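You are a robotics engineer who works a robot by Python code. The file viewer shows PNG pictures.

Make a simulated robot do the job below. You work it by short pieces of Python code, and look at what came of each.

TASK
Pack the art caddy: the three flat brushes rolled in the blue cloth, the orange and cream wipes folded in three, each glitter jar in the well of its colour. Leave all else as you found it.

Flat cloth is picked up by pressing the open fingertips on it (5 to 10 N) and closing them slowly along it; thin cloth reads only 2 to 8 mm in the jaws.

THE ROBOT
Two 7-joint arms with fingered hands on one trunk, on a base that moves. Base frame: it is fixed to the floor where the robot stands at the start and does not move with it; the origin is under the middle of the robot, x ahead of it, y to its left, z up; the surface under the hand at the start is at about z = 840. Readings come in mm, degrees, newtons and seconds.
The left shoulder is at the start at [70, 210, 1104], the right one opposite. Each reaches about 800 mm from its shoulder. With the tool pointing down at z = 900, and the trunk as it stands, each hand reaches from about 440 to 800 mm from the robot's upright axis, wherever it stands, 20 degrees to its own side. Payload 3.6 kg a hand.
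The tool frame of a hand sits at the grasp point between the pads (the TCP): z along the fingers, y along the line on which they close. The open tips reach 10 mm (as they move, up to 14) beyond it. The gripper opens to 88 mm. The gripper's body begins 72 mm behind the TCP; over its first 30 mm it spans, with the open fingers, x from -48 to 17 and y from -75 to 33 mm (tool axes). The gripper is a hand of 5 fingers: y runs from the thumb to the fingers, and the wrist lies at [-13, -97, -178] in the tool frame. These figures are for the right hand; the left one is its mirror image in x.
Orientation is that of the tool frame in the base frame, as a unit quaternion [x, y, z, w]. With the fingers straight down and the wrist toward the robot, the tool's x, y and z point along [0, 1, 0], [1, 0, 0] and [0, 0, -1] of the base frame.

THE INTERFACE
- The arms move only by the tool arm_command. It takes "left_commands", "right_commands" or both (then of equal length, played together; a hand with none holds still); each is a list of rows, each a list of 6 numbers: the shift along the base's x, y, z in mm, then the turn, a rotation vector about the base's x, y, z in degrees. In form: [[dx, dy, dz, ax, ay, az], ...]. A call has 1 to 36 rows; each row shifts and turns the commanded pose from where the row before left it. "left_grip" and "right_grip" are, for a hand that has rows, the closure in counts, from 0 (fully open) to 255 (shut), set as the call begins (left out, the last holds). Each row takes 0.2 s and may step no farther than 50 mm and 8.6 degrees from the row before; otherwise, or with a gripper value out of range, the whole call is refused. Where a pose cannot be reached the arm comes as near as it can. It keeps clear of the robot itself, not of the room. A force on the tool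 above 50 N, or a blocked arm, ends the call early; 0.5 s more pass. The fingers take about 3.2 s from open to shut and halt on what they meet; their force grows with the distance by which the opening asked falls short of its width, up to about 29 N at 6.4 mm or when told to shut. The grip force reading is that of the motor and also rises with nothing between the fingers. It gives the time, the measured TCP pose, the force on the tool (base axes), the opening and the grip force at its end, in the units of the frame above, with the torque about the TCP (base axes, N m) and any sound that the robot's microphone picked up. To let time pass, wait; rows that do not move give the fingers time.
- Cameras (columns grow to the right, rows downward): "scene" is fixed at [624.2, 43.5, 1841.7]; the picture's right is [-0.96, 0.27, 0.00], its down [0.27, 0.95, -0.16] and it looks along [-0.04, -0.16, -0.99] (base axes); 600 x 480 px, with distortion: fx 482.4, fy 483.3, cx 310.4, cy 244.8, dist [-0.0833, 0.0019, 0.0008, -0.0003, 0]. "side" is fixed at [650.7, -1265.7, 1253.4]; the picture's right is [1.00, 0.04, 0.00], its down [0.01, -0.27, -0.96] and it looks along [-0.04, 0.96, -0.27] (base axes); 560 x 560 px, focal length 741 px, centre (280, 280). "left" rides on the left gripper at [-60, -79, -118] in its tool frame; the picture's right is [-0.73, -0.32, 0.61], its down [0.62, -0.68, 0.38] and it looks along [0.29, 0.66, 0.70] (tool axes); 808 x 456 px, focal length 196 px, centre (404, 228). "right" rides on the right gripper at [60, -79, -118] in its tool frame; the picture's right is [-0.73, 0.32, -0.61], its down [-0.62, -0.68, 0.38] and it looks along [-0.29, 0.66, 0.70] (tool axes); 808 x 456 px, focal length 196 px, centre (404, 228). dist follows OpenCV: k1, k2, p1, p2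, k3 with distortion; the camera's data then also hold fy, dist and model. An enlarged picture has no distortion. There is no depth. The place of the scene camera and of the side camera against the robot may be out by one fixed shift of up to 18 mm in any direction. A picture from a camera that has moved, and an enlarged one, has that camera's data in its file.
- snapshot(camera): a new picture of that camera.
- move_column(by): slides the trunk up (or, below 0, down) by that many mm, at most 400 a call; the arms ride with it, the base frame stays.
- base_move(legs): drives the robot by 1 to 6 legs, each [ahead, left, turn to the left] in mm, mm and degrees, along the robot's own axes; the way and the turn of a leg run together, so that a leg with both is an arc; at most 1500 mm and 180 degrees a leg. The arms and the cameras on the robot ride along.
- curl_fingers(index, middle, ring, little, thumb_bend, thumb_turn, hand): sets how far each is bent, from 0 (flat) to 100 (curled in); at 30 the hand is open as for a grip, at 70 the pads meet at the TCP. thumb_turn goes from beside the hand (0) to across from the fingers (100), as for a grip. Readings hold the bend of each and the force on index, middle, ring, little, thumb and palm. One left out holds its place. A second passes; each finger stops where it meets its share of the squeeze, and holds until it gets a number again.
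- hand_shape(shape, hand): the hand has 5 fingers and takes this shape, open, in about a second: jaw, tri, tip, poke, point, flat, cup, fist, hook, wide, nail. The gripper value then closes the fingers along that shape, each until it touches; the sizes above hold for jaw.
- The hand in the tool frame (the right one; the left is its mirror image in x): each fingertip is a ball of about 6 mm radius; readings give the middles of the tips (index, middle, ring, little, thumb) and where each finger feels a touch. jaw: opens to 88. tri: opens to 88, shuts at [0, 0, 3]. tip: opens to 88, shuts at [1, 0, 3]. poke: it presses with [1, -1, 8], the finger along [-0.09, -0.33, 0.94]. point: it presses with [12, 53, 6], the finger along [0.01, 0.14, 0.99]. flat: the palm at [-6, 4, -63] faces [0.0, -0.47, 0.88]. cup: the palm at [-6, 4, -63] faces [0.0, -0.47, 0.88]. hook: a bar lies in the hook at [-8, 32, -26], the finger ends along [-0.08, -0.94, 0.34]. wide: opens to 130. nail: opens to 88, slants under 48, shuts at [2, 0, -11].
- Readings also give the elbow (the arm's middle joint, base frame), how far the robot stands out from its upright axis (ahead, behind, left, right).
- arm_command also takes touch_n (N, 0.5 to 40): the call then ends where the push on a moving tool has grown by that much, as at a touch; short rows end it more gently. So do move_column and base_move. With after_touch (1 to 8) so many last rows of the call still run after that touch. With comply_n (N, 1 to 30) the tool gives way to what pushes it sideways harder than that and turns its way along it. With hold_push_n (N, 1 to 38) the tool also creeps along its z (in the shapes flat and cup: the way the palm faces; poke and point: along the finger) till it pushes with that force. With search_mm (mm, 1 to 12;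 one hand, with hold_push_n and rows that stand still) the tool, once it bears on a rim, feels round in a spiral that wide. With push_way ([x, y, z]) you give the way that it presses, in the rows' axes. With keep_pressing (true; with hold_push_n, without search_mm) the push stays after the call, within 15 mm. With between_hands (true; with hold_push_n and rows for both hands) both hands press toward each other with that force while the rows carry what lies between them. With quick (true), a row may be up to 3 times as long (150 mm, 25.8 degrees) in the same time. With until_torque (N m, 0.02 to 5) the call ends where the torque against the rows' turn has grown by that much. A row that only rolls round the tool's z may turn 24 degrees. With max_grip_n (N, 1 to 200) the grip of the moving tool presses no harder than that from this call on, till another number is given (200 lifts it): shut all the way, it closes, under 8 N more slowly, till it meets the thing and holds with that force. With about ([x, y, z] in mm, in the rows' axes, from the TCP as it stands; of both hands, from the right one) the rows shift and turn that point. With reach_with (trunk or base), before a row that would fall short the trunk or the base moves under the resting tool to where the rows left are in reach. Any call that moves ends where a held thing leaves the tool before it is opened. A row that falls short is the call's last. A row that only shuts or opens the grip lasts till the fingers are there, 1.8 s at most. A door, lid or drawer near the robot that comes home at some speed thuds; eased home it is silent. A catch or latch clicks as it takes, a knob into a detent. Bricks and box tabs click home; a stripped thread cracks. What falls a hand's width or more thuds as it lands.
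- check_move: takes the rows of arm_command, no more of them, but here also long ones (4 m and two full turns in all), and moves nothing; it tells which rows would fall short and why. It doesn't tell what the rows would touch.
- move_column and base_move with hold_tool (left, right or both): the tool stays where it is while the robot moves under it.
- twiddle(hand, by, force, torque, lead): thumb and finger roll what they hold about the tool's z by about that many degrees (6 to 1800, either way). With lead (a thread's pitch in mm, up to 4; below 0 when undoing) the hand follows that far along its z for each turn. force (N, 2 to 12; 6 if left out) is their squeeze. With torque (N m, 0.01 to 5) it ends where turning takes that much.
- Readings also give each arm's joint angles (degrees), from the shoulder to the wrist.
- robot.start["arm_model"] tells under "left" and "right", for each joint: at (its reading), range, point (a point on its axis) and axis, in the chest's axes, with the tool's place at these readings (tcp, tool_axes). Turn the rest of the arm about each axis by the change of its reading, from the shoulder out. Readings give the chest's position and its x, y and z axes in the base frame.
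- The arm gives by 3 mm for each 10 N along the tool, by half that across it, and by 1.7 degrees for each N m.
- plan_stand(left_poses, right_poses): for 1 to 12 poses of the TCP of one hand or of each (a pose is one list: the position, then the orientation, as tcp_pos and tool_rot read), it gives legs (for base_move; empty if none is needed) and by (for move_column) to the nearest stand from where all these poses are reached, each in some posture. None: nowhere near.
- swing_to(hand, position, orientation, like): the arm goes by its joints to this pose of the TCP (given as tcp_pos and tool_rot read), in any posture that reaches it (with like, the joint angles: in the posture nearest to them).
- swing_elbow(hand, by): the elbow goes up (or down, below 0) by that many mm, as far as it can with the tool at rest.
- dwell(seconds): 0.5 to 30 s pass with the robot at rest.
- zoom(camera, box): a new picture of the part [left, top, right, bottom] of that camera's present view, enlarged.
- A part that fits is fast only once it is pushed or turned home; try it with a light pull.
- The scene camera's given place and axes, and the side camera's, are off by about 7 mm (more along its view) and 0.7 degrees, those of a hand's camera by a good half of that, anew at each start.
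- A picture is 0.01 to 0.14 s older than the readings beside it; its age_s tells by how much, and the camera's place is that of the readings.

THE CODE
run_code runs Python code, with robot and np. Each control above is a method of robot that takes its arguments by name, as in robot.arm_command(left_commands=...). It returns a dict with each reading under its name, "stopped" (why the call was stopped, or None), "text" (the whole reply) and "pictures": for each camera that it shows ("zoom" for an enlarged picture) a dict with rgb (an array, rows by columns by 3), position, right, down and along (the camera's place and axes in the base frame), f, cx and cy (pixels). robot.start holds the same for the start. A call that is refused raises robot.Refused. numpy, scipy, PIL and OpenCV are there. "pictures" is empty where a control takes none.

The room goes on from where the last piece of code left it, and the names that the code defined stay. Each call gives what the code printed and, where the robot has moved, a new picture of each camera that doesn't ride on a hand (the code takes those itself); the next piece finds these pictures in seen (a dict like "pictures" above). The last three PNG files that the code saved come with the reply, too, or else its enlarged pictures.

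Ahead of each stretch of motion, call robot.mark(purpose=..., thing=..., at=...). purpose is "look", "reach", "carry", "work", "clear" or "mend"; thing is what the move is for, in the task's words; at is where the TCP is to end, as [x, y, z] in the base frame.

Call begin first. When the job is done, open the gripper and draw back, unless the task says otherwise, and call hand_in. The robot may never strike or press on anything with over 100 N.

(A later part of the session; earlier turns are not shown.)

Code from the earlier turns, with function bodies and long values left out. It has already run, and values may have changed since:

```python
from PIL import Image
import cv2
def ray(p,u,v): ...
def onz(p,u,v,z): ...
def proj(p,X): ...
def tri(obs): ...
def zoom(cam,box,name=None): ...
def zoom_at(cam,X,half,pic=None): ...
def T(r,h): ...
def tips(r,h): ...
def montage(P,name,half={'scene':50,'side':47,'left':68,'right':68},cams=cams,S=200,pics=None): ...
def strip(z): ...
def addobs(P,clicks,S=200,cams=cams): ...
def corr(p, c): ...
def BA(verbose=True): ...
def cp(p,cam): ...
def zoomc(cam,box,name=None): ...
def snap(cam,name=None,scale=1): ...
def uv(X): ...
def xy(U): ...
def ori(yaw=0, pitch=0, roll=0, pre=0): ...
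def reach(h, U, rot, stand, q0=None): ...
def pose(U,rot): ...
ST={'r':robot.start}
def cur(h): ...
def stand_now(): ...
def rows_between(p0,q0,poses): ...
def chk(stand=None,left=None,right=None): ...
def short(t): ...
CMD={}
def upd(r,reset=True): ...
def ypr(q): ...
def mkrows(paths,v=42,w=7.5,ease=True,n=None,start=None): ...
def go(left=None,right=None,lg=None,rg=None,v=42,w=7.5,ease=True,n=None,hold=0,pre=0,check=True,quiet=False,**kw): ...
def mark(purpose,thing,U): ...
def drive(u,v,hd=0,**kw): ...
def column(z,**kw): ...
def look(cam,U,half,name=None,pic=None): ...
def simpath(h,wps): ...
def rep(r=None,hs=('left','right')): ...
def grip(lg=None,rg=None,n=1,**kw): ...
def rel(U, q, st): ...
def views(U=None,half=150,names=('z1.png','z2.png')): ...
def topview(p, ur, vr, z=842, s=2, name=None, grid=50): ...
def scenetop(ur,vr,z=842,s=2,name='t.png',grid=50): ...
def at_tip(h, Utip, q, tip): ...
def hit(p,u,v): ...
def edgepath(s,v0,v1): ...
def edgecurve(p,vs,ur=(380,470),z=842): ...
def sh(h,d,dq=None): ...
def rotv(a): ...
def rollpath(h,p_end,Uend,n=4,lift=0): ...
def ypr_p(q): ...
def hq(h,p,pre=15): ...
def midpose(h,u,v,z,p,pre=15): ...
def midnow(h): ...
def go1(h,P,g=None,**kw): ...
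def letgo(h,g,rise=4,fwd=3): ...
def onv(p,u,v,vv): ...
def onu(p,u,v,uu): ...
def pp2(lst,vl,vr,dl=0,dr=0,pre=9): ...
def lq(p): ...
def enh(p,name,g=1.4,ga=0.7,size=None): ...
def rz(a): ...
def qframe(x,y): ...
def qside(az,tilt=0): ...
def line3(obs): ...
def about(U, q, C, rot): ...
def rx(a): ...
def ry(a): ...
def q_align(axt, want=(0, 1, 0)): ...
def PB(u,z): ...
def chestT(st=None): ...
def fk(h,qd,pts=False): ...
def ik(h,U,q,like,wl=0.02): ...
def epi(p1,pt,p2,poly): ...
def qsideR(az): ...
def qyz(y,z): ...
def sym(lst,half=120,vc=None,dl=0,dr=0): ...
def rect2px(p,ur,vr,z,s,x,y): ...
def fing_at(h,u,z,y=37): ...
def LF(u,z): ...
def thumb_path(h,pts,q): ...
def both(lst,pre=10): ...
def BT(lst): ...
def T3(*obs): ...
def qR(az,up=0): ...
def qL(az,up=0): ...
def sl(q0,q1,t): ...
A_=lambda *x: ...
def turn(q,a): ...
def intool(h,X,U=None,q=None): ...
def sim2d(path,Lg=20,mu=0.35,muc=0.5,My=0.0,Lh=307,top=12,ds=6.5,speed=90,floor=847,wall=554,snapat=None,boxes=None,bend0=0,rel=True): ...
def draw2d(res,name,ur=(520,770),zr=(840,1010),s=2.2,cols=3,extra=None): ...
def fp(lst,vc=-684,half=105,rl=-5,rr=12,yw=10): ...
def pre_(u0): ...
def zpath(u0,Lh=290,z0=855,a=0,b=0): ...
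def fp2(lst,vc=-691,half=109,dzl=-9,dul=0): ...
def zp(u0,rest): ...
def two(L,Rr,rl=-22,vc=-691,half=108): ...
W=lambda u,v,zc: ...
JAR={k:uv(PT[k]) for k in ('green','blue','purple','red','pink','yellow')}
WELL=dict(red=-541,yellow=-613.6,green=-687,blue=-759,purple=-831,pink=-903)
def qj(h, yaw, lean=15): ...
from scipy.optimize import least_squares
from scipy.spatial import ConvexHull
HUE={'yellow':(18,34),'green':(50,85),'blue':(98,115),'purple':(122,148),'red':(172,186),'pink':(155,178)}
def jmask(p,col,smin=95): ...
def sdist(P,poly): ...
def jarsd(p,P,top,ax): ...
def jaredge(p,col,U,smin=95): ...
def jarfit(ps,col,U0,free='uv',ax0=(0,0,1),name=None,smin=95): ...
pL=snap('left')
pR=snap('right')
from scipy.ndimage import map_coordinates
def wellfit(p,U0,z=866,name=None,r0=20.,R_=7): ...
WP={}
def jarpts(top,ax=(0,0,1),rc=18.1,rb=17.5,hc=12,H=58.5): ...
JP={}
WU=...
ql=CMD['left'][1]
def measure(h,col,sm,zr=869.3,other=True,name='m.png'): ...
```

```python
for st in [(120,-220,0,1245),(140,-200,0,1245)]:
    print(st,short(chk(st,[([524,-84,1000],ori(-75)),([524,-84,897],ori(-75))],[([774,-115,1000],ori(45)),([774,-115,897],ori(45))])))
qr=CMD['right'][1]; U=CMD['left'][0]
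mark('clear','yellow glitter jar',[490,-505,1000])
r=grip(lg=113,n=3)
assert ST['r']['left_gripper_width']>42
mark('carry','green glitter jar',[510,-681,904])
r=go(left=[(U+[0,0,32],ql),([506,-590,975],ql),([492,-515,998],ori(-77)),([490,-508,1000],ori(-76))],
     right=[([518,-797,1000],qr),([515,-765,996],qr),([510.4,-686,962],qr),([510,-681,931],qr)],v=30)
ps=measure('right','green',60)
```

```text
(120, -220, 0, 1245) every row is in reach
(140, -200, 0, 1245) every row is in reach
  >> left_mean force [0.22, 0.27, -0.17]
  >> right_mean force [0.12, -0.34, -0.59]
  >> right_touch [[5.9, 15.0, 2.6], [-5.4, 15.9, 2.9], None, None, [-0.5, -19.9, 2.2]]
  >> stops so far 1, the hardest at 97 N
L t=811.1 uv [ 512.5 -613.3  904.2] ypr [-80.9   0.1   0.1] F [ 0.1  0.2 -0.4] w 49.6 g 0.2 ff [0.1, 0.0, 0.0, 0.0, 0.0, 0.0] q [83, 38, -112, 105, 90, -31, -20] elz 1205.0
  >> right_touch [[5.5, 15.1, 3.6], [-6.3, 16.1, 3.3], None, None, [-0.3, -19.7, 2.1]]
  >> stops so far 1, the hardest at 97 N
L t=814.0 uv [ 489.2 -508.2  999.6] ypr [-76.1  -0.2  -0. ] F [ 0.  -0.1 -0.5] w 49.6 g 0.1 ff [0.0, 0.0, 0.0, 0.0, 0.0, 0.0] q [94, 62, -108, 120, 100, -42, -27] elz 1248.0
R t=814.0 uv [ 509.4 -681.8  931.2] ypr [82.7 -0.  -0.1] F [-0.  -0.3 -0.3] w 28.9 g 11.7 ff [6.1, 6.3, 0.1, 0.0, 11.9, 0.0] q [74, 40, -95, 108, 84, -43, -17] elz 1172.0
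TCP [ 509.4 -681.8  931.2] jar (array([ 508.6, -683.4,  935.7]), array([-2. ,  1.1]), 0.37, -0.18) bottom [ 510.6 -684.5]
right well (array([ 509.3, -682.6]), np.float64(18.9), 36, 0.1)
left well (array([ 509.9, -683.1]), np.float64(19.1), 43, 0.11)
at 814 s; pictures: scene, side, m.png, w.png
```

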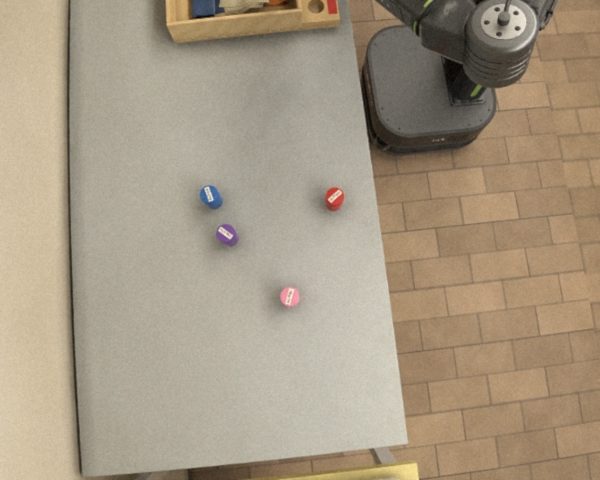

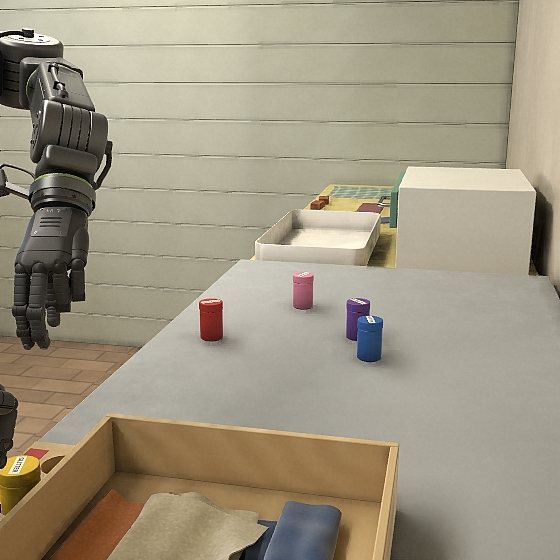

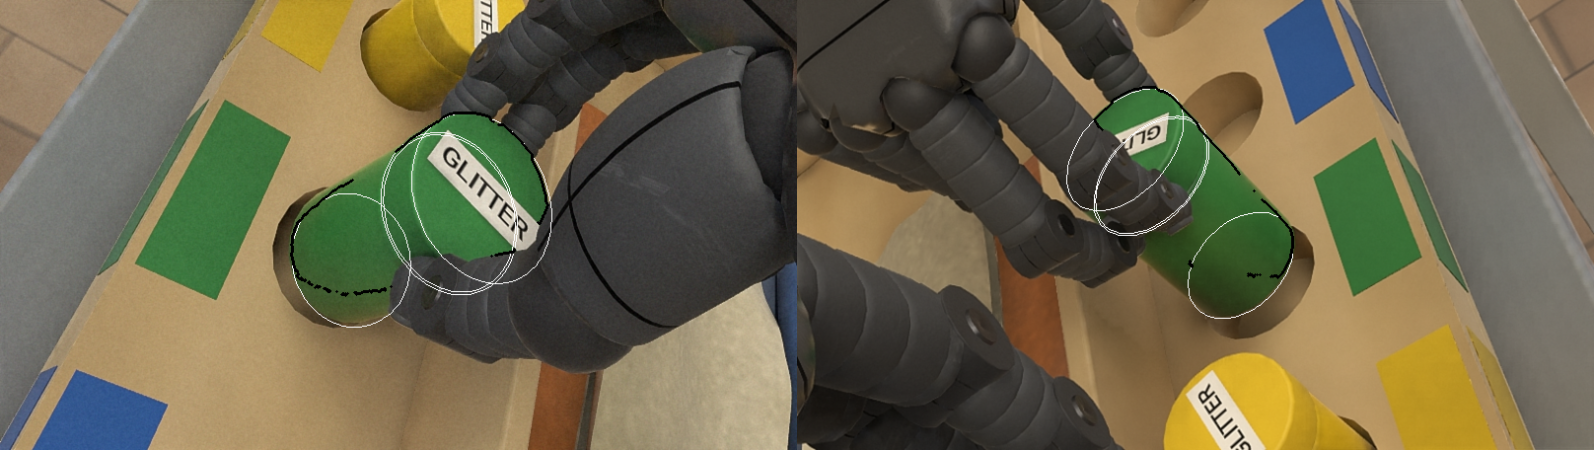

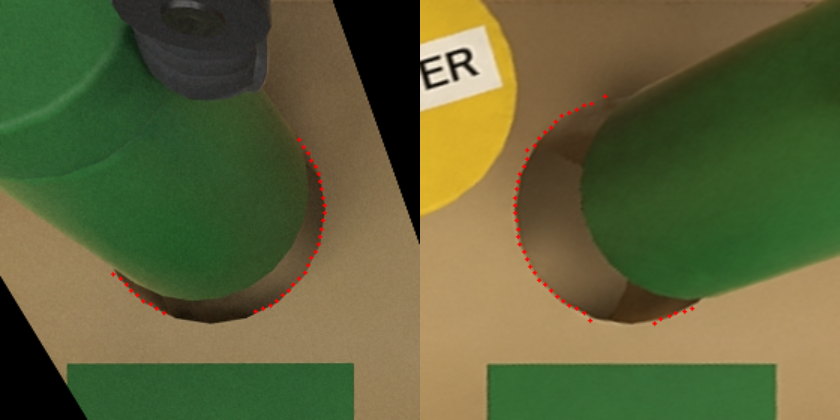

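```python
def seat(h,d=(0,0),zend=899,touch=4):
    U,q=CMD[h]; z=cur(h)[0][2]
    dd=xy([d[0],d[1],0]); rows=[[float(dd[0]),float(dd[1]),-2.5,0,0,0]]; n=int(np.ceil((z-2.5-zend)/4.2)); rows+=[[0,0,float(-(z-2.5-zend)/n),0,0,0]]*n
    r=upd(robot.arm_command(**{h+'_commands':rows},touch_n=touch),False); CMD[h]=(cur(h)[0],q); rep(r,(h,)); return r
r=seat('right',(0,1.2))
a=look('right',[*WU['green'],885],110,name='a.png'); b=look('left',[*WU['green'],885],60,name='b.png')
```

```text
STOPPED: stopped in row 9 (right hand): the force on the tool changed by as much as was asked; the commanded pose now lies on the row's line, as far along as the tool got
  >> right_touch [[6.5, 15.9, 3.3], [-6.3, 16.0, 3.4], None, None, [-0.3, -20.3, 1.9]]
  >> stops so far 1, the hardest at 97 N
R t=816.6 uv [ 509.7 -680.6  903.9] ypr [82.7 -0.  -0.1] F [-0.   0.1  1.1] w 28.9 g 11.8 ff [6.6, 5.5, 0.0, 0.1, 11.7, 0.1] q [71, 39, -96, 105, 82, -41, -19] elz 1158.0
at 817 s; pictures: scene, side, a.png, b.png
```

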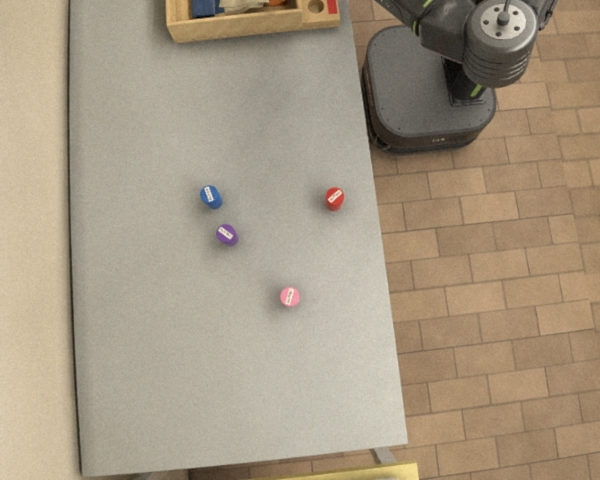

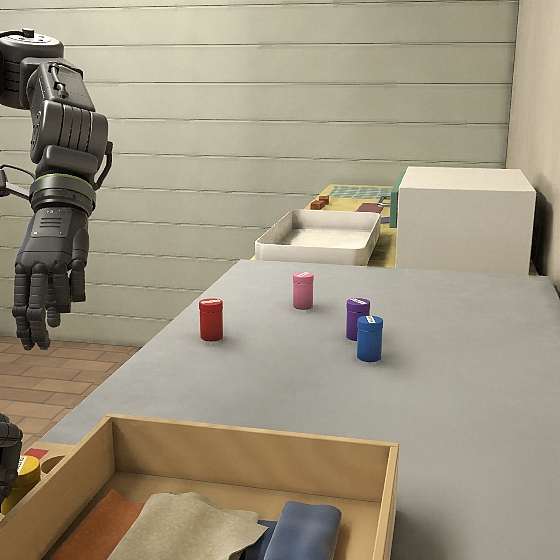

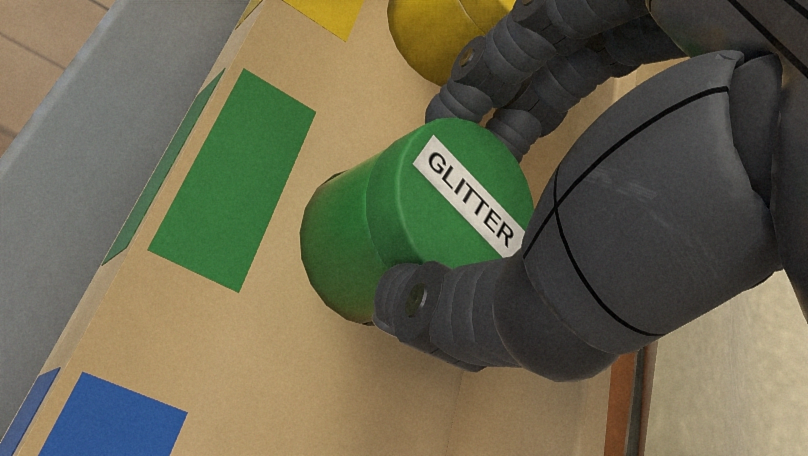

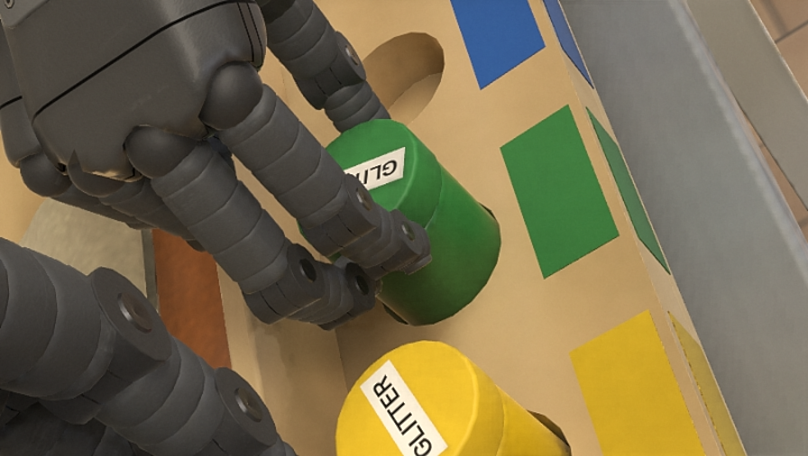

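```python
U=CMD['right'][0]
mark('clear','green glitter jar',[715,-560,990])
r=grip(rg=120,n=1)
assert ST['r']['right_gripper_width']>40
r=go(right=[(U+[0,0,32],qr),([535,-676,975],ori(78)),([640,-620,992],ori(60)),([715,-560,990],ori(45))],v=38)
a=look('left',[509,-647,885],90,name='a.png')
mark('reach','red and blue glitter jars',JAR['red']+[0,0,-5])
r=drive(120,-222,0)
for col,sm in(('red',110),('blue',90)):
    J=JAR[col]+[0,0,-1.3]; c=J-[0,0,30]; a=look('left',c,70); b=look('right',c,70)
    for nm,ps in(('L',[a]),('R',[b]),('both',[a,b])):
        try: print(col,JAR[col],nm,jarfit(ps,col,J,'uvz' if nm=='both' else 'uv',name=col+'.png',smin=sm))
        except Exception as e: print(col,nm,'fail')
```

```text
>> left_mean force [0.02, 0.39, -0.09]
  >> right_mean force [0.25, -0.06, 0.63]
  >> stops so far 1, the hardest at 97 N
R t=818.3 uv [ 509.5 -680.7  903.9] ypr [82.7 -0.  -0.1] F [ 0.2 -0.1  0.4] w 45.9 g 0.1 ff [0.0, 0.1, 0.1, 0.0, 0.0, 0.0] q [71, 39, -96, 105, 82, -41, -19] elz 1158.0
  >> stops so far 1, the hardest at 97 N
R t=821.4 uv [ 715.2 -559.6  989.5] ypr [44.9  0.1 -0.2] F [-0.5 -0.4  0.1] w 45.9 g 0.1 ff [0.0, 0.0, 0.1, 0.0, 0.0, 0.1] q [82, 1, -91, 50, 80, -47, 7] elz 1202.0
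stand [ 115.9 -219.7    0.5 1245.9]
  >> stops so far 1, the hardest at 97 N
L t=825.0 uv [539.5 -70.2 999.6] ypr [-76.2  -0.2  -0. ] F [-0.1 -0.  -0.4] w 49.6 g 0.0 ff [0.0, 0.1, 0.1, 0.1, 0.0, 0.1] q [94, 62, -108, 121, 100, -42, -27] elz 1248.0
R t=825.0 uv [ 765.2 -123.3  989.8] ypr [44.8  0.1 -0.1] F [-0.3 -0.4  0. ] w 45.9 g 0.1 ff [0.0, 0.0, 0.0, 0.0, 0.0, 0.0] q [82, 1, -91, 50, 80, -47, 7] elz 1202.0
red [523.8 -83.7 901.9] L (array([522.8, -84.6, 900.6]), array([0., 0.]), 0.11, -0.06)
red R fail
red both fail
blue [ 773.9 -115.4  902.2] L (array([ 771.5, -116.2,  900.9]), array([0., 0.]), 0.4, -0.28)
blue [ 773.9 -115.4  902.2] R (array([ 774.7, -114.4,  900.9]), array([0., 0.]), 0.23, -0.23)
blue [ 773.9 -115.4  902.2] both (array([ 775.6, -114.4,  898.9]), array([0., 0.]), 0.96, -0.96)
at 825 s; pictures: scene, side, a.png, red.png, blue.png
```

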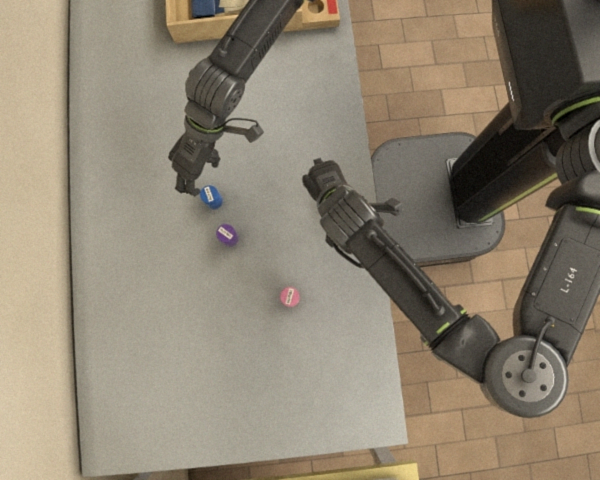

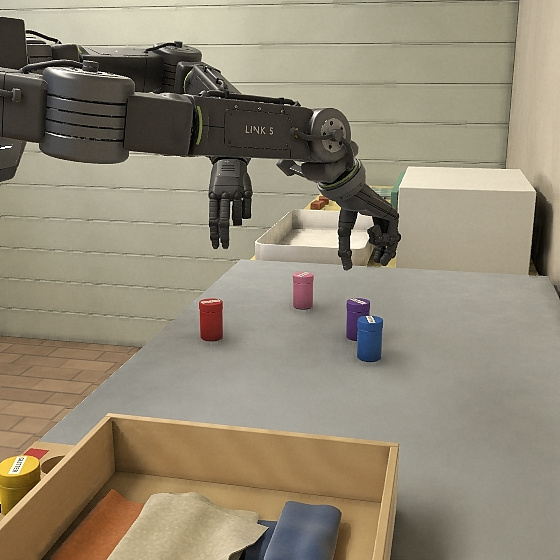

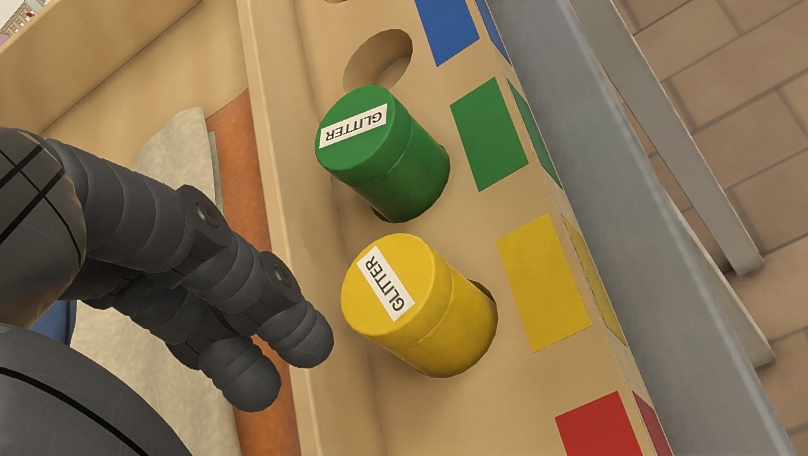

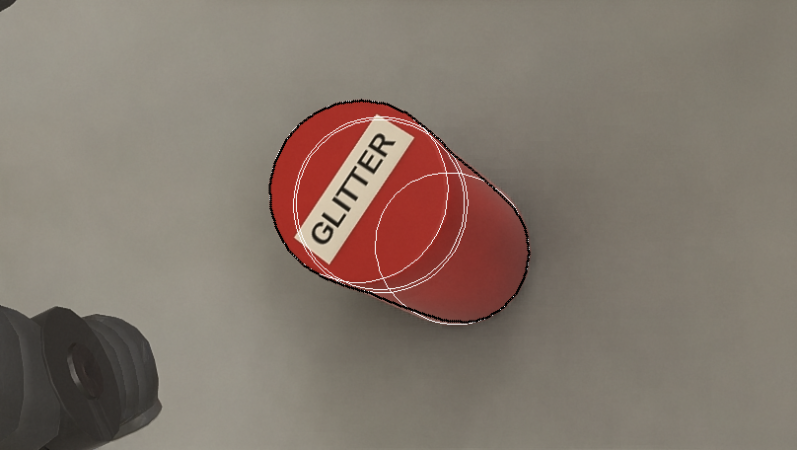

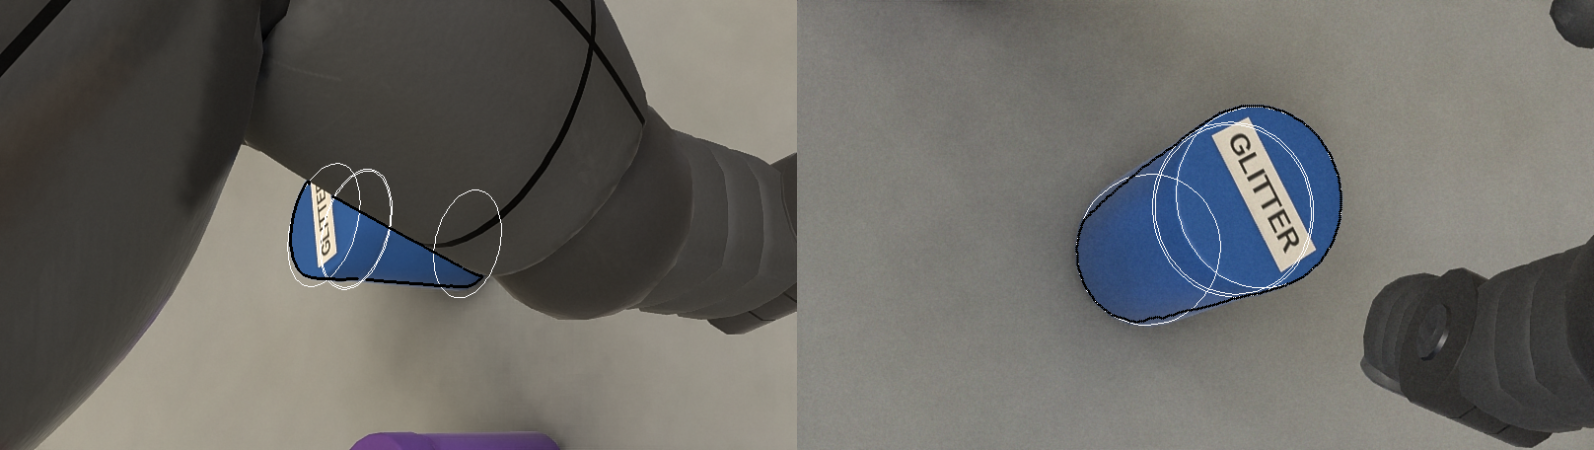

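```python
def gpose(h,J,q):
    o={'left':[0.8,1.8,0],'right':[-0.5,1.3,0]}[h]; d=uv(q.apply(o)); return np.array([J[0]+d[0],J[1]+d[1],896.8])
qa=ori(-76); qb=ori(45)
A=gpose('left',[522.8,-84.6],qa); B=gpose('right',[774.7,-114.4],qb); print(A,B)
r=go(left=[(A+[1,1,50],qa),(A+[0,0,25],qa),(A,qa)],right=[(B+[-1,-1,50],qb),(B+[0,0,25],qb),(B,qb)],lg=93,rg=93,v=26)
a=look('left',A-[0,0,25],110);b=look('right',B-[0,0,25],110)
fa=jarfit([a],'red',[522.8,-84.6,900.6],name='a.png',smin=110); fb=jarfit([b],'blue',[774.7,-114.4,900.6],name='b.png',smin=90); print(fa,fb,intool('left',fa[0]),intool('right',fb[0]))
assert not r['stopped'] and np.abs(intool('left',fa[0])[:2]).max()<4.5 and np.abs(intool('right',fb[0])[:2]).max()<4.5
r=grip(lg=255,rg=255,n=1,max_grip_n=12)
```

```text
[524.  -86.2 896.8] [ 776.  -113.8  896.8]
  >> stops so far 1, the hardest at 97 N
L t=826.9 uv [524.3 -85.8 896.6] ypr [-76.2  -0.2  -0.1] F [-0.   0.2  0.1] w 57.5 g 0.0 ff [0.0, 0.0, 0.0, 0.0, 0.0, 0.0] q [82, 56, -114, 116, 86, -29, -22] elz 1208.0
R t=826.9 uv [ 777.5 -113.   896. ] ypr [44.8  0.1 -0.2] F [ 0.3 -0.2  0.2] w 54.1 g 0.1 ff [0.0, 0.0, 0.1, 0.0, 0.1, 0.0] q [72, -16, -91, 14, 94, -39, -20] elz 1158.0
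(array([522.7, -84.3, 900.6]), array([0., 0.]), 0.22, -0.22) (array([ 774.6, -113.8,  900.6]), array([0., 0.]), 0.37, -0.37) [-1.2 -1.8 -4. ] [ 1.5 -2.6 -4.6]
  >> left_mean force [0.18, 0.35, 0.21]
  >> left_touch [[-6.4, 15.4, 3.6], [5.9, 14.1, 4.3], None, None, [-1.2, -21.1, 2.3]]
  >> right_mean force [0.19, -0.39, 0.33]
  >> right_touch [[5.4, 17.3, 2.9], [-5.8, 16.0, 3.1], None, None, [-0.2, -18.9, 3.1]]
  >> stops so far 1, the hardest at 97 N
L t=829.3 uv [524.4 -86.  896.9] ypr [-76.2  -0.2  -0. ] F [0.2 0.2 0.7] w 25.8 g 12.1 ff [5.8, 5.7, 0.0, 0.0, 11.5, 0.1] q [82, 56, -114, 116, 86, -29, -22] elz 1208.0
R t=829.3 uv [ 777.6 -113.   895.9] ypr [44.8  0.1 -0.2] F [ 0.5 -0.3  0.5] w 29.6 g 11.0 ff [4.6, 4.8, 0.0, 0.0, 9.4, 0.1] q [72, -16, -91, 14, 94, -39, -20] elz 1158.0
at 829 s; pictures: scene, side, a.png, b.png
```

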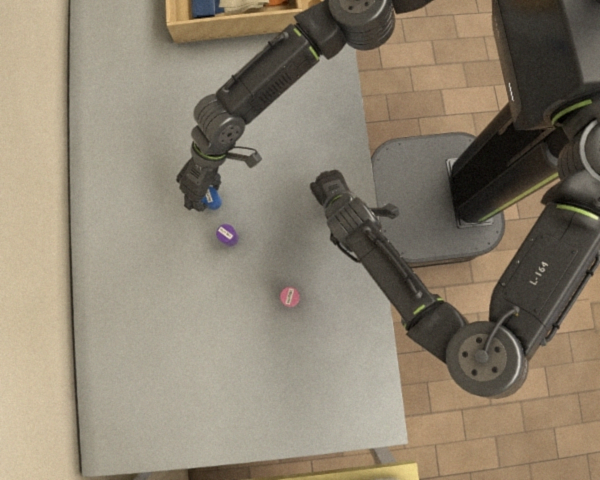

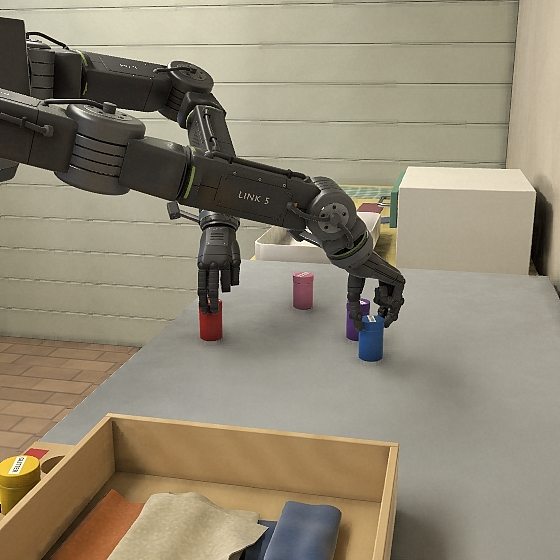

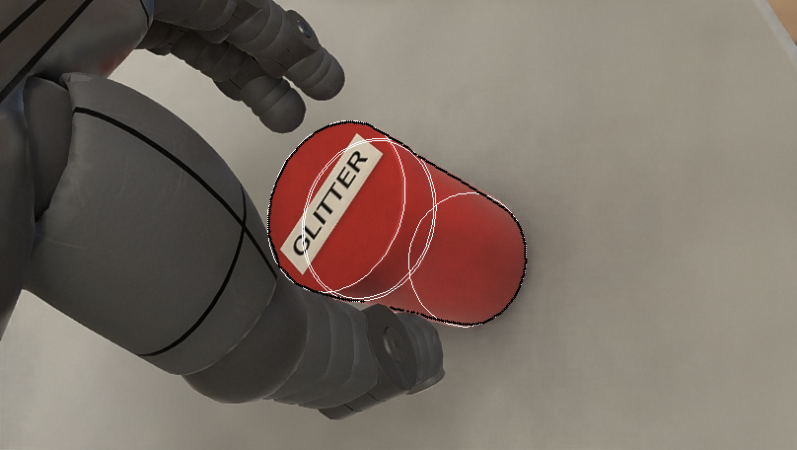

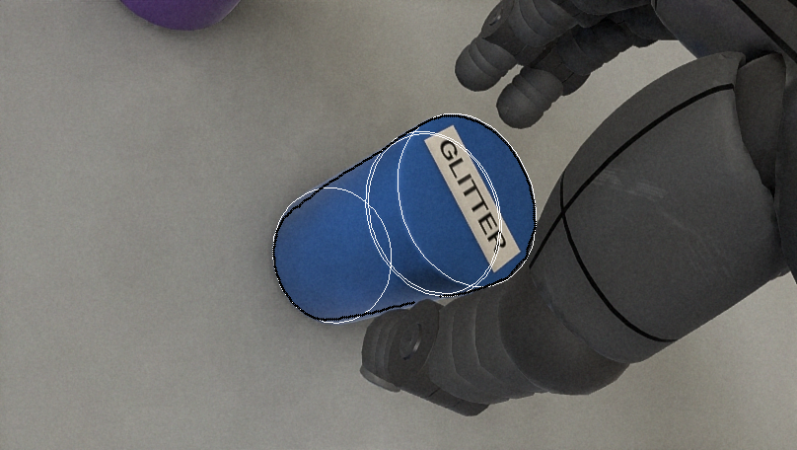

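```python
mark('carry','red and blue glitter jars',[512,-541.5,904])
r=go(left=[(A+[0,0,22],qa),(A+[8,-6,72],ori(-77)),([548,-104,997],ori(-80)),([558,-113,1000],ori(-82))],
     right=[(B+[0,0,22],qb),(B+[-15,-20,75],ori(49)),([655,-240,1000],ori(66)),([556,-325,1000],ori(82))],v=36,w=6)
assert not r['stopped'] and all(sum(t is not None for t in ST['r'][h+'_touch'])==3 for h in('left','right'))
r=drive(70,-648,0)
pL=snap('left'); pR=snap('right'); enh(pL,'l.png',1.2,0.8,1.4)
for cam,pp in(('left',pL),('right',pR)):
    for col in('red','blue','purple','pink'):
        try:
            p=look(cam,[*WU[col],869.3],60,pic=pp); print(cam,col,wellfit(p,WU[col],869.3,None,r0=19,R_=6))
        except Exception as e: print(cam,col,'fail')
for h,col,sm in(('left','red',110),('right','blue',70)):
    U,q=cur(h); top=U+[0,0,4.5]
    a=look('left',top-[0,0,30],110 if h=='left' else 60,pic=pL); b=look('right',top-[0,0,30],110 if h=='right' else 60,pic=pR)
    print(h,U,jarfit([a,b],col,top,'uvzt',name=h+'.png',smin=sm),jarfit([a,b],col,top,'uvz',smin=sm))
```

```text
>> left_touch [[-6.5, 14.5, 4.9], [5.5, 14.1, 3.5], None, None, [-0.1, -21.0, 3.2]]
  >> right_touch [[5.5, 16.5, 2.8], [-5.6, 16.6, 3.2], None, None, [-0.3, -19.3, 2.4]]
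  >> stops so far 1, the hardest at 97 N
L t=833.1 uv [ 558.1 -113.4 1000.1] ypr [-81.9   0.1  -0.2] F [-0.2  0.3 -0.8] w 26.9 g 12.2 ff [6.5, 6.8, 0.1, 0.0, 12.6, 0.1] q [92, 53, -105, 114, 103, -44, -30] elz 1245.0
R t=833.1 uv [ 556.  -324.8  999.8] ypr [81.9 -0.1 -0.1] F [ 0.4 -0.4 -0.2] w 29.2 g 12.6 ff [5.2, 5.6, 0.0, 0.0, 10.7, 0.1] q [77, 55, -87, 116, 96, -52, -27] elz 1202.0
stand [  68.9 -650.8   -0.3 1245.8]
  >> left_touch [[-6.4, 13.5, 3.5], [6.2, 13.9, 3.1], None, None, [-0.4, -21.1, 2.8]]
  >> right_touch [[5.5, 16.5, 3.0], [-5.9, 15.9, 3.0], None, None, [-0.5, -18.9, 2.8]]
  >> stops so far 1, the hardest at 97 N
L t=836.3 uv [ 511.5 -549.7 1000.2] ypr [-82.6   0.2  -0.2] F [ 0.1  0.  -1. ] w 26.9 g 12.2 ff [6.4, 6.7, 0.0, 0.0, 12.7, 0.1] q [92, 52, -105, 114, 103, -44, -30] elz 1245.0
R t=836.3 uv [ 506.3 -761.  1000. ] ypr [81.2 -0.1 -0.1] F [-0.3 -0.2 -0.5] w 29.2 g 11.7 ff [5.2, 5.5, 0.0, 0.0, 10.7, 0.0] q [77, 55, -87, 116, 95, -52, -27] elz 1202.0
left red (array([ 509.4, -539.5]), np.float64(19.0), 67, 0.09)
left blue (array([ 509.6, -754.8]), np.float64(19.0), 71, 0.11)
left purple (array([ 509.7, -826.5]), np.float64(19.0), 85, 0.11)
left pink (array([ 509.1, -898.5]), np.float64(18.7), 41, 0.18)
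right red (array([ 508.9, -539.8]), np.float64(18.9), 66, 0.1)
right blue (array([ 509.2, -754.6]), np.float64(18.9), 64, 0.11)
right purple (array([ 509.5, -826.2]), np.float64(19.0), 79, 0.09)
right pink (array([ 509.6, -897.8]), np.float64(19.0), 45, 0.11)
left [ 511.5 -549.7 1000.2] (array([ 508.4, -546.3, 1004.6]), array([0.4, 0.4]), 0.2, -0.06) (array([ 508.2, -546.5, 1004.6]), array([0., 0.]), 0.24, -0.13)
right [ 506.3 -761.  1000. ] (array([ 502.7, -761.9, 1005.1]), array([-1.4, -1.7]), 0.47, -0.47) (array([ 504.1, -760.5, 1004.7]), array([0., 0.]), 0.4, -0.39)
at 836 s; pictures: scene, side, l.png, left.png, right.png
```

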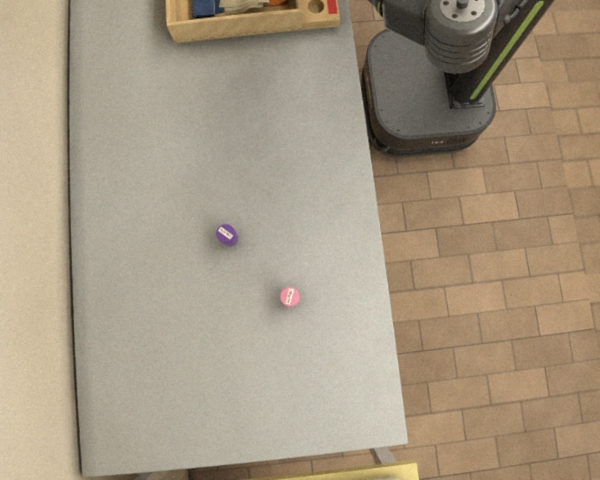

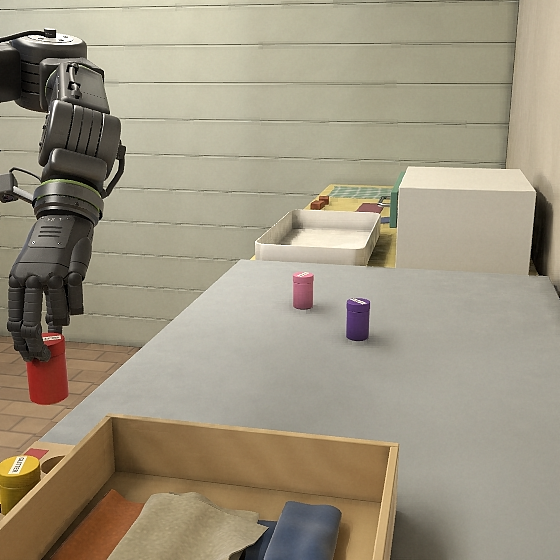

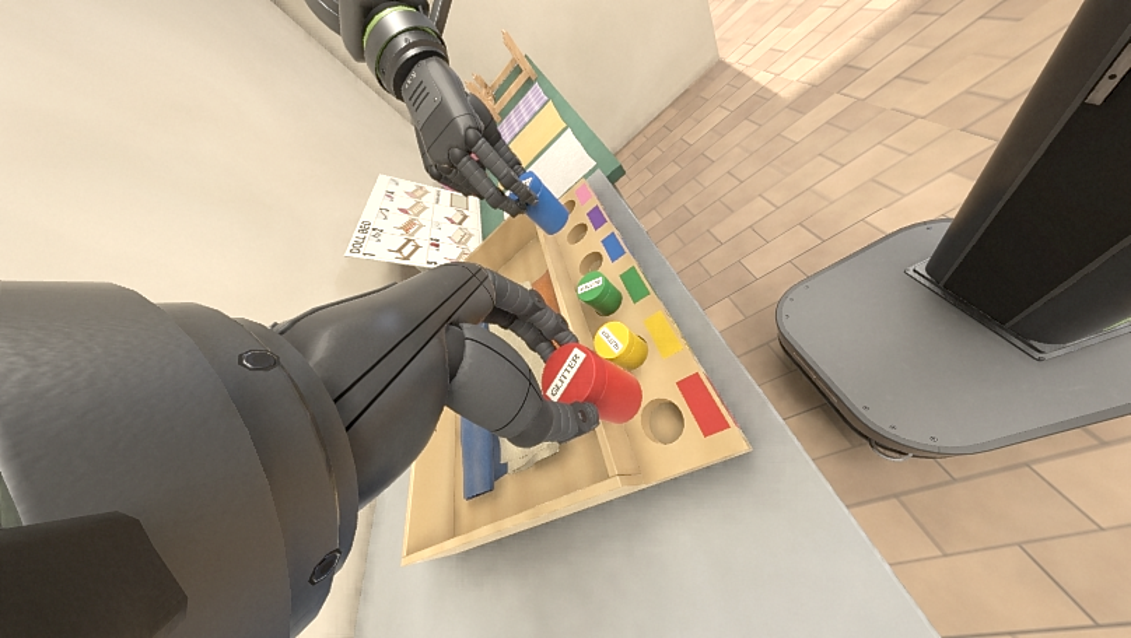

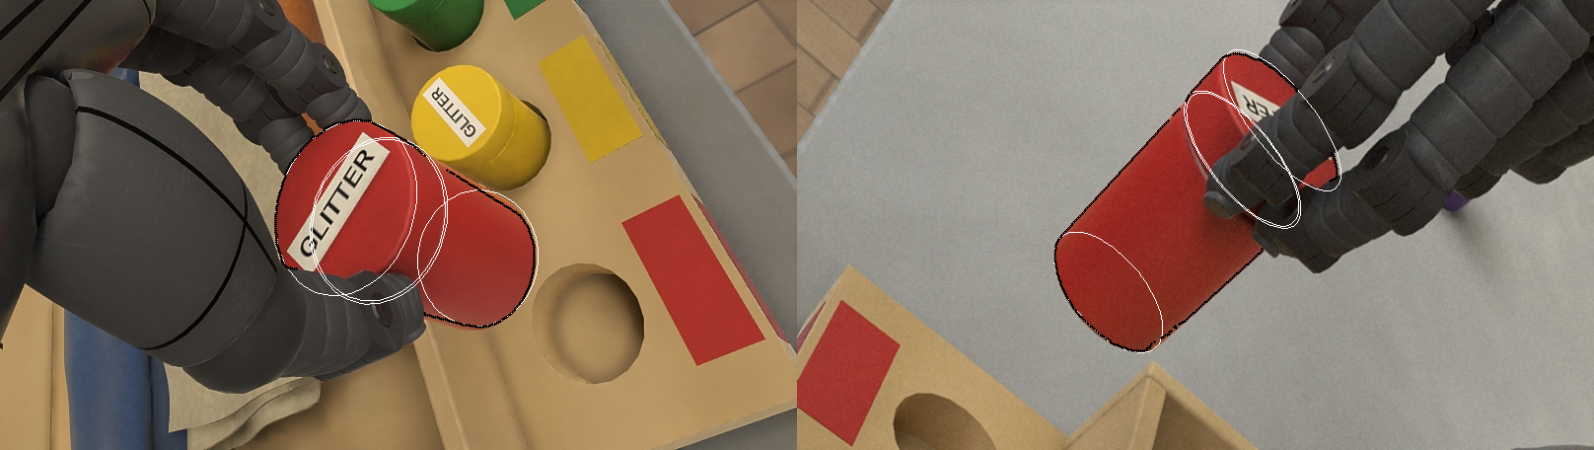

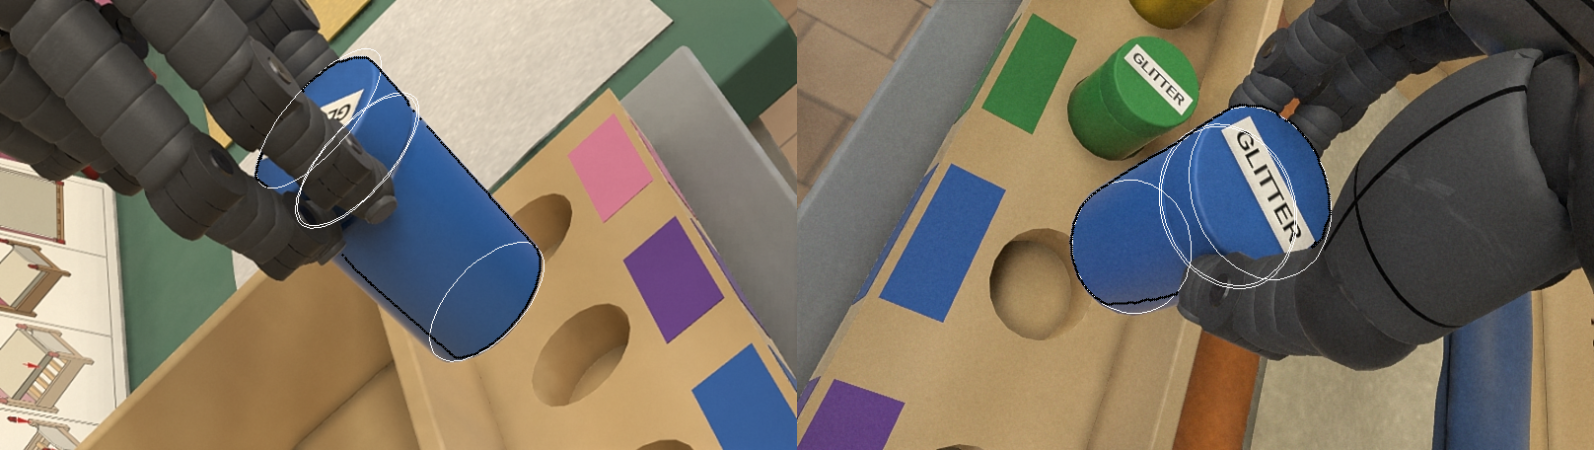

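```python
ql=CMD['left'][1]; qr=CMD['right'][1]
r=go(left=[([512.6,-543,962],ql),([512.6,-542.6,931.5],ql)],right=[([511,-755,962],qr),([511.2,-754.7,930.5],qr)],v=26)
def edgefit(ps,U0,ax0=(0,0,1),name=None,H=58.5):
    # fit by colour gradient across the modelled outline of the jar's lower part
    U=np.array(U0,float); out=[]
    for it,W in enumerate((2.5,1.5)):
        E=[]
        for p in ps:
            lab=cv2.GaussianBlur(cv2.cvtColor(p['rgb'],cv2.COLOR_RGB2LAB).astype(np.float32),(0,0),1.0)
            rg=jarpts(U,ax0,H=H); P=np.vstack([proj(p,xy(x)).T for x in (rg[3]+0.55*(rg[2]-rg[3]),rg[3])]); hu=ConvexHull(P); V=P[hu.vertices]; isb=hu.vertices>=72
            sc=p['f']/np.linalg.norm(uv(p['position'])-(U-[0,0,55])); pts=[]
            for i in range(len(V)):
                j=(i+1)%len(V)
                if not(isb[i] or isb[j]): continue
                d=V[j]-V[i]; L=np.linalg.norm(d); nn=np.array([d[1],-d[0]])/L
                for t in np.arange(0,L,5.):
                    c=V[i]+d*t/L; s=np.arange(-W*sc,W*sc,0.5); X=c+np.outer(s,nn)
                    val=np.stack([map_coordinates(lab[...,k],[X[:,1],X[:,0]],order=1,mode='nearest') for k in range(3)],1)
                    g=np.linalg.norm((val[4:]-val[:-4])*[0.5,1,1],axis=1); k=g.argmax()
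                    if g[k]>3 and 0<k<len(g)-1: pts.append(X[k+2])
            E.append(np.array(pts))
        def f(x): return np.concatenate([jarsd(p,P,U+x,ax0)*np.linalg.norm(uv(p['position'])-U)/p['f'] for p,P in zip(ps,E)])
        s=least_squares(f,np.zeros(3),loss='cauchy',f_scale=0.3); U=U+s.x
    if name:
        ims=[]
        for p,P in zip(ps,E):
            im=p['rgb'].copy(); cv2.polylines(im,[proj(p,xy(jarpts(U,ax0)[3])).T.round().astype(np.int32)],True,(255,255,255),1)
            for q in P: cv2.circle(im,(int(round(q[0])),int(round(q[1]))),1,(0,255,255),-1)
            ims.append(im)
        Image.fromarray(np.hstack(ims)).save(name)
    return np.round(U-[0,0,H],1),round(float(np.median(np.abs(s.fun))),2)
def hover(h,col,off):
    U,q=cur(h); top=U+[off[0],off[1],4.5]; o='right' if h=='left' else 'left'
    a=look(h,top-[0,0,50],70); b=look(o,top-[0,0,50],45)
    print(h,'TCP',U,'expected',np.round(top[:2],1),'jar bottom',edgefit([a,b],top,name=h+'.png'))
    for p in(a,b):
        try: print('  well',wellfit(p,WU[col],869.3,None,r0=19,R_=3))
        except Exception as e: print('  fail')
hover('left','red',(-3.5,3)); hover('right','blue',(-1.8,0))
```

```text
>> left_touch [[-6.5, 14.0, 4.4], [6.5, 14.0, 4.0], None, None, [0.3, -20.5, 2.6]]
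  >> right_touch [[6.3, 16.2, 2.8], [-5.9, 16.4, 3.1], None, None, [-0.4, -19.4, 2.9]]
  >> stops so far 1, the hardest at 97 N
L t=837.7 uv [ 512.1 -541.9  931.7] ypr [-82.5   0.1  -0.2] F [ 0.1  0.  -0.1] w 26.9 g 11.8 ff [6.4, 6.7, 0.0, 0.0, 12.6, 0.0] q [83, 51, -106, 110, 99, -38, -34] elz 1212.0
R t=837.7 uv [ 510.8 -754.   930.2] ypr [81.3 -0.1 -0.1] F [ 0.2 -0.3 -0.1] w 29.2 g 12.3 ff [5.2, 5.5, 0.1, 0.0, 10.6, 0.0] q [69, 52, -90, 110, 90, -46, -30] elz 1170.0
left TCP [ 512.1 -541.9  931.7] expected [ 508.6 -538.9] jar bottom (array([ 509.2, -538.5,  877.5]), 0.29)
  well (array([ 509.9, -539.2]), np.float64(19.0), 32, 0.06)
  well (array([ 508.7, -540. ]), np.float64(18.7), 17, 0.14)
right TCP [ 510.8 -754.   930.2] expected [ 509. -754.] jar bottom (array([ 508.7, -754.2,  877.3]), 0.13)
  well (array([ 509.5, -754.2]), np.float64(19.1), 37, 0.08)
  well (array([ 509. , -754.2]), np.float64(18.3), 18, 0.08)
at 838 s; pictures: scene, side, left.png, right.png
```

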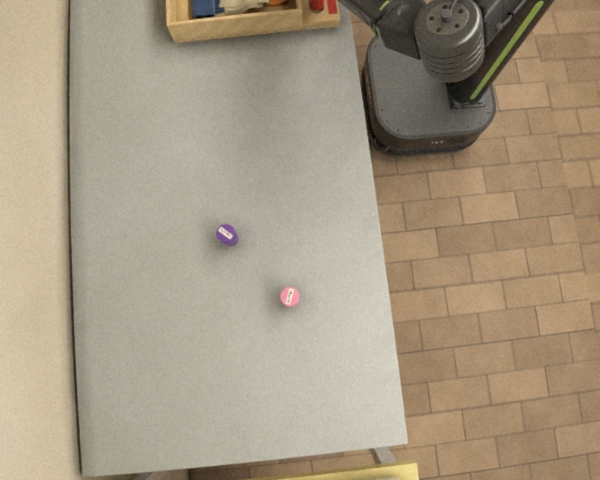

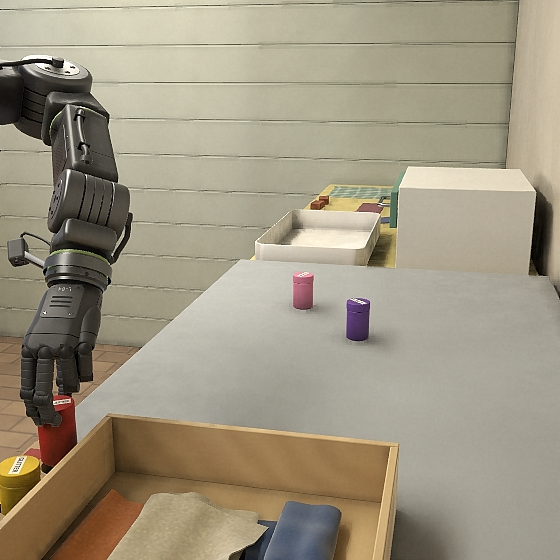

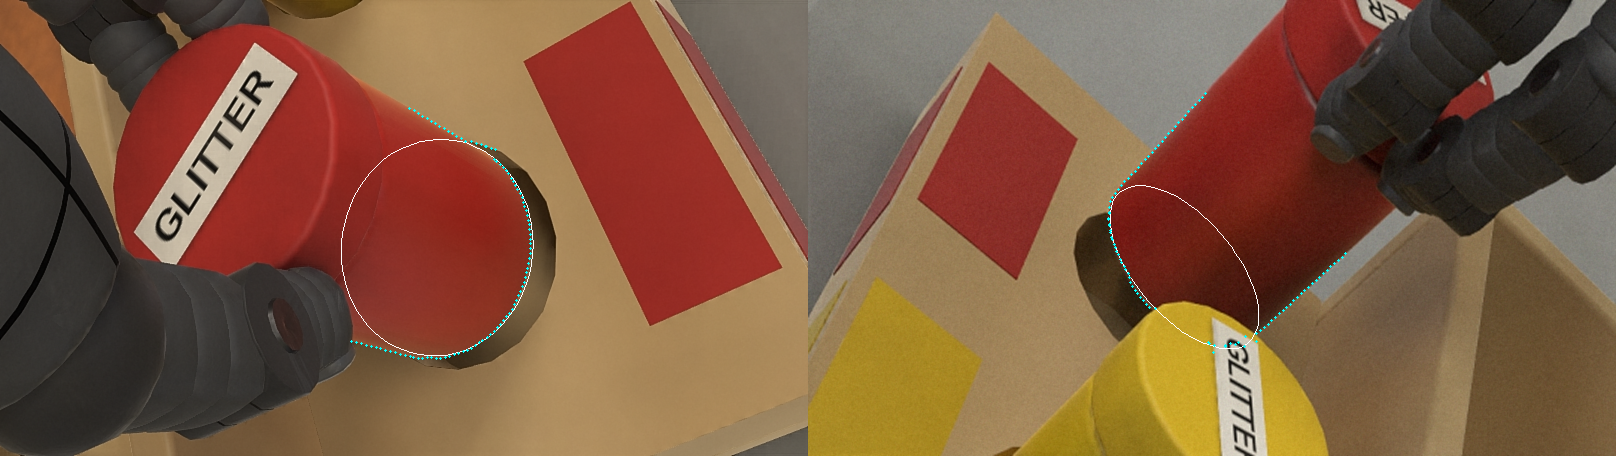

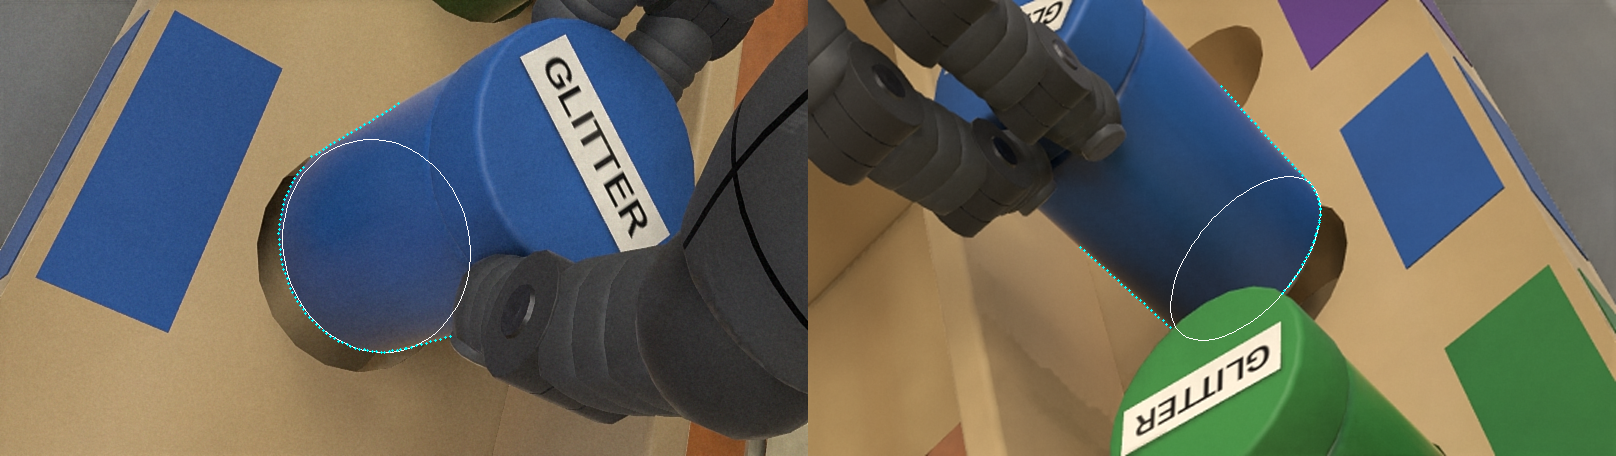

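```python
def seatrows(d,drop,n=8):
    dd=xy([d[0],d[1],0]); return [[float(dd[0]),float(dd[1]),-2.5,0,0,0]]+[[0,0,float(-(drop-2.5)/n),0,0,0]]*n
r=upd(robot.arm_command(left_commands=seatrows((0.5,-0.8),32),right_commands=seatrows((0.7,-0.1),31.7),touch_n=4),False)
CMD['left']=(cur('left')[0],ql); CMD['right']=(cur('right')[0],qr); rep(r)
a=look('left',[*WU['red'],885],110,name='a.png'); b=look('right',[*WU['blue'],885],110,name='b.png')
```

```text
STOPPED: stopped in row 9 (left hand): the force on the tool changed by as much as was asked; the commanded pose now lies on the row's line, as far along as the tool got
  >> left_touch [[-6.1, 15.6, 2.9], [6.2, 14.0, 4.6], None, None, [-0.1, -21.2, 1.8]]
  >> right_touch [[6.2, 17.3, 3.0], [-6.0, 15.7, 3.3], None, None, [0.5, -20.0, 2.9]]
  >> stops so far 1, the hardest at 97 N
L t=840.2 uv [ 513.7 -542.4  904.5] ypr [-82.5   0.1  -0.2] F [-0.1  0.5  0.5] w 26.9 g 11.9 ff [6.1, 6.2, 0.0, 0.0, 11.6, 0.0] q [81, 50, -108, 106, 99, -35, -37] elz 1201.0
R t=840.2 uv [ 511.8 -754.3  903.8] ypr [81.3 -0.1 -0.1] F [ 0.3 -0.   0.1] w 29.2 g 12.1 ff [5.2, 5.9, 0.0, 0.1, 11.2, 0.0] q [66, 50, -90, 107, 89, -44, -32] elz 1158.0
at 840 s; pictures: scene, side, a.png, b.png
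```

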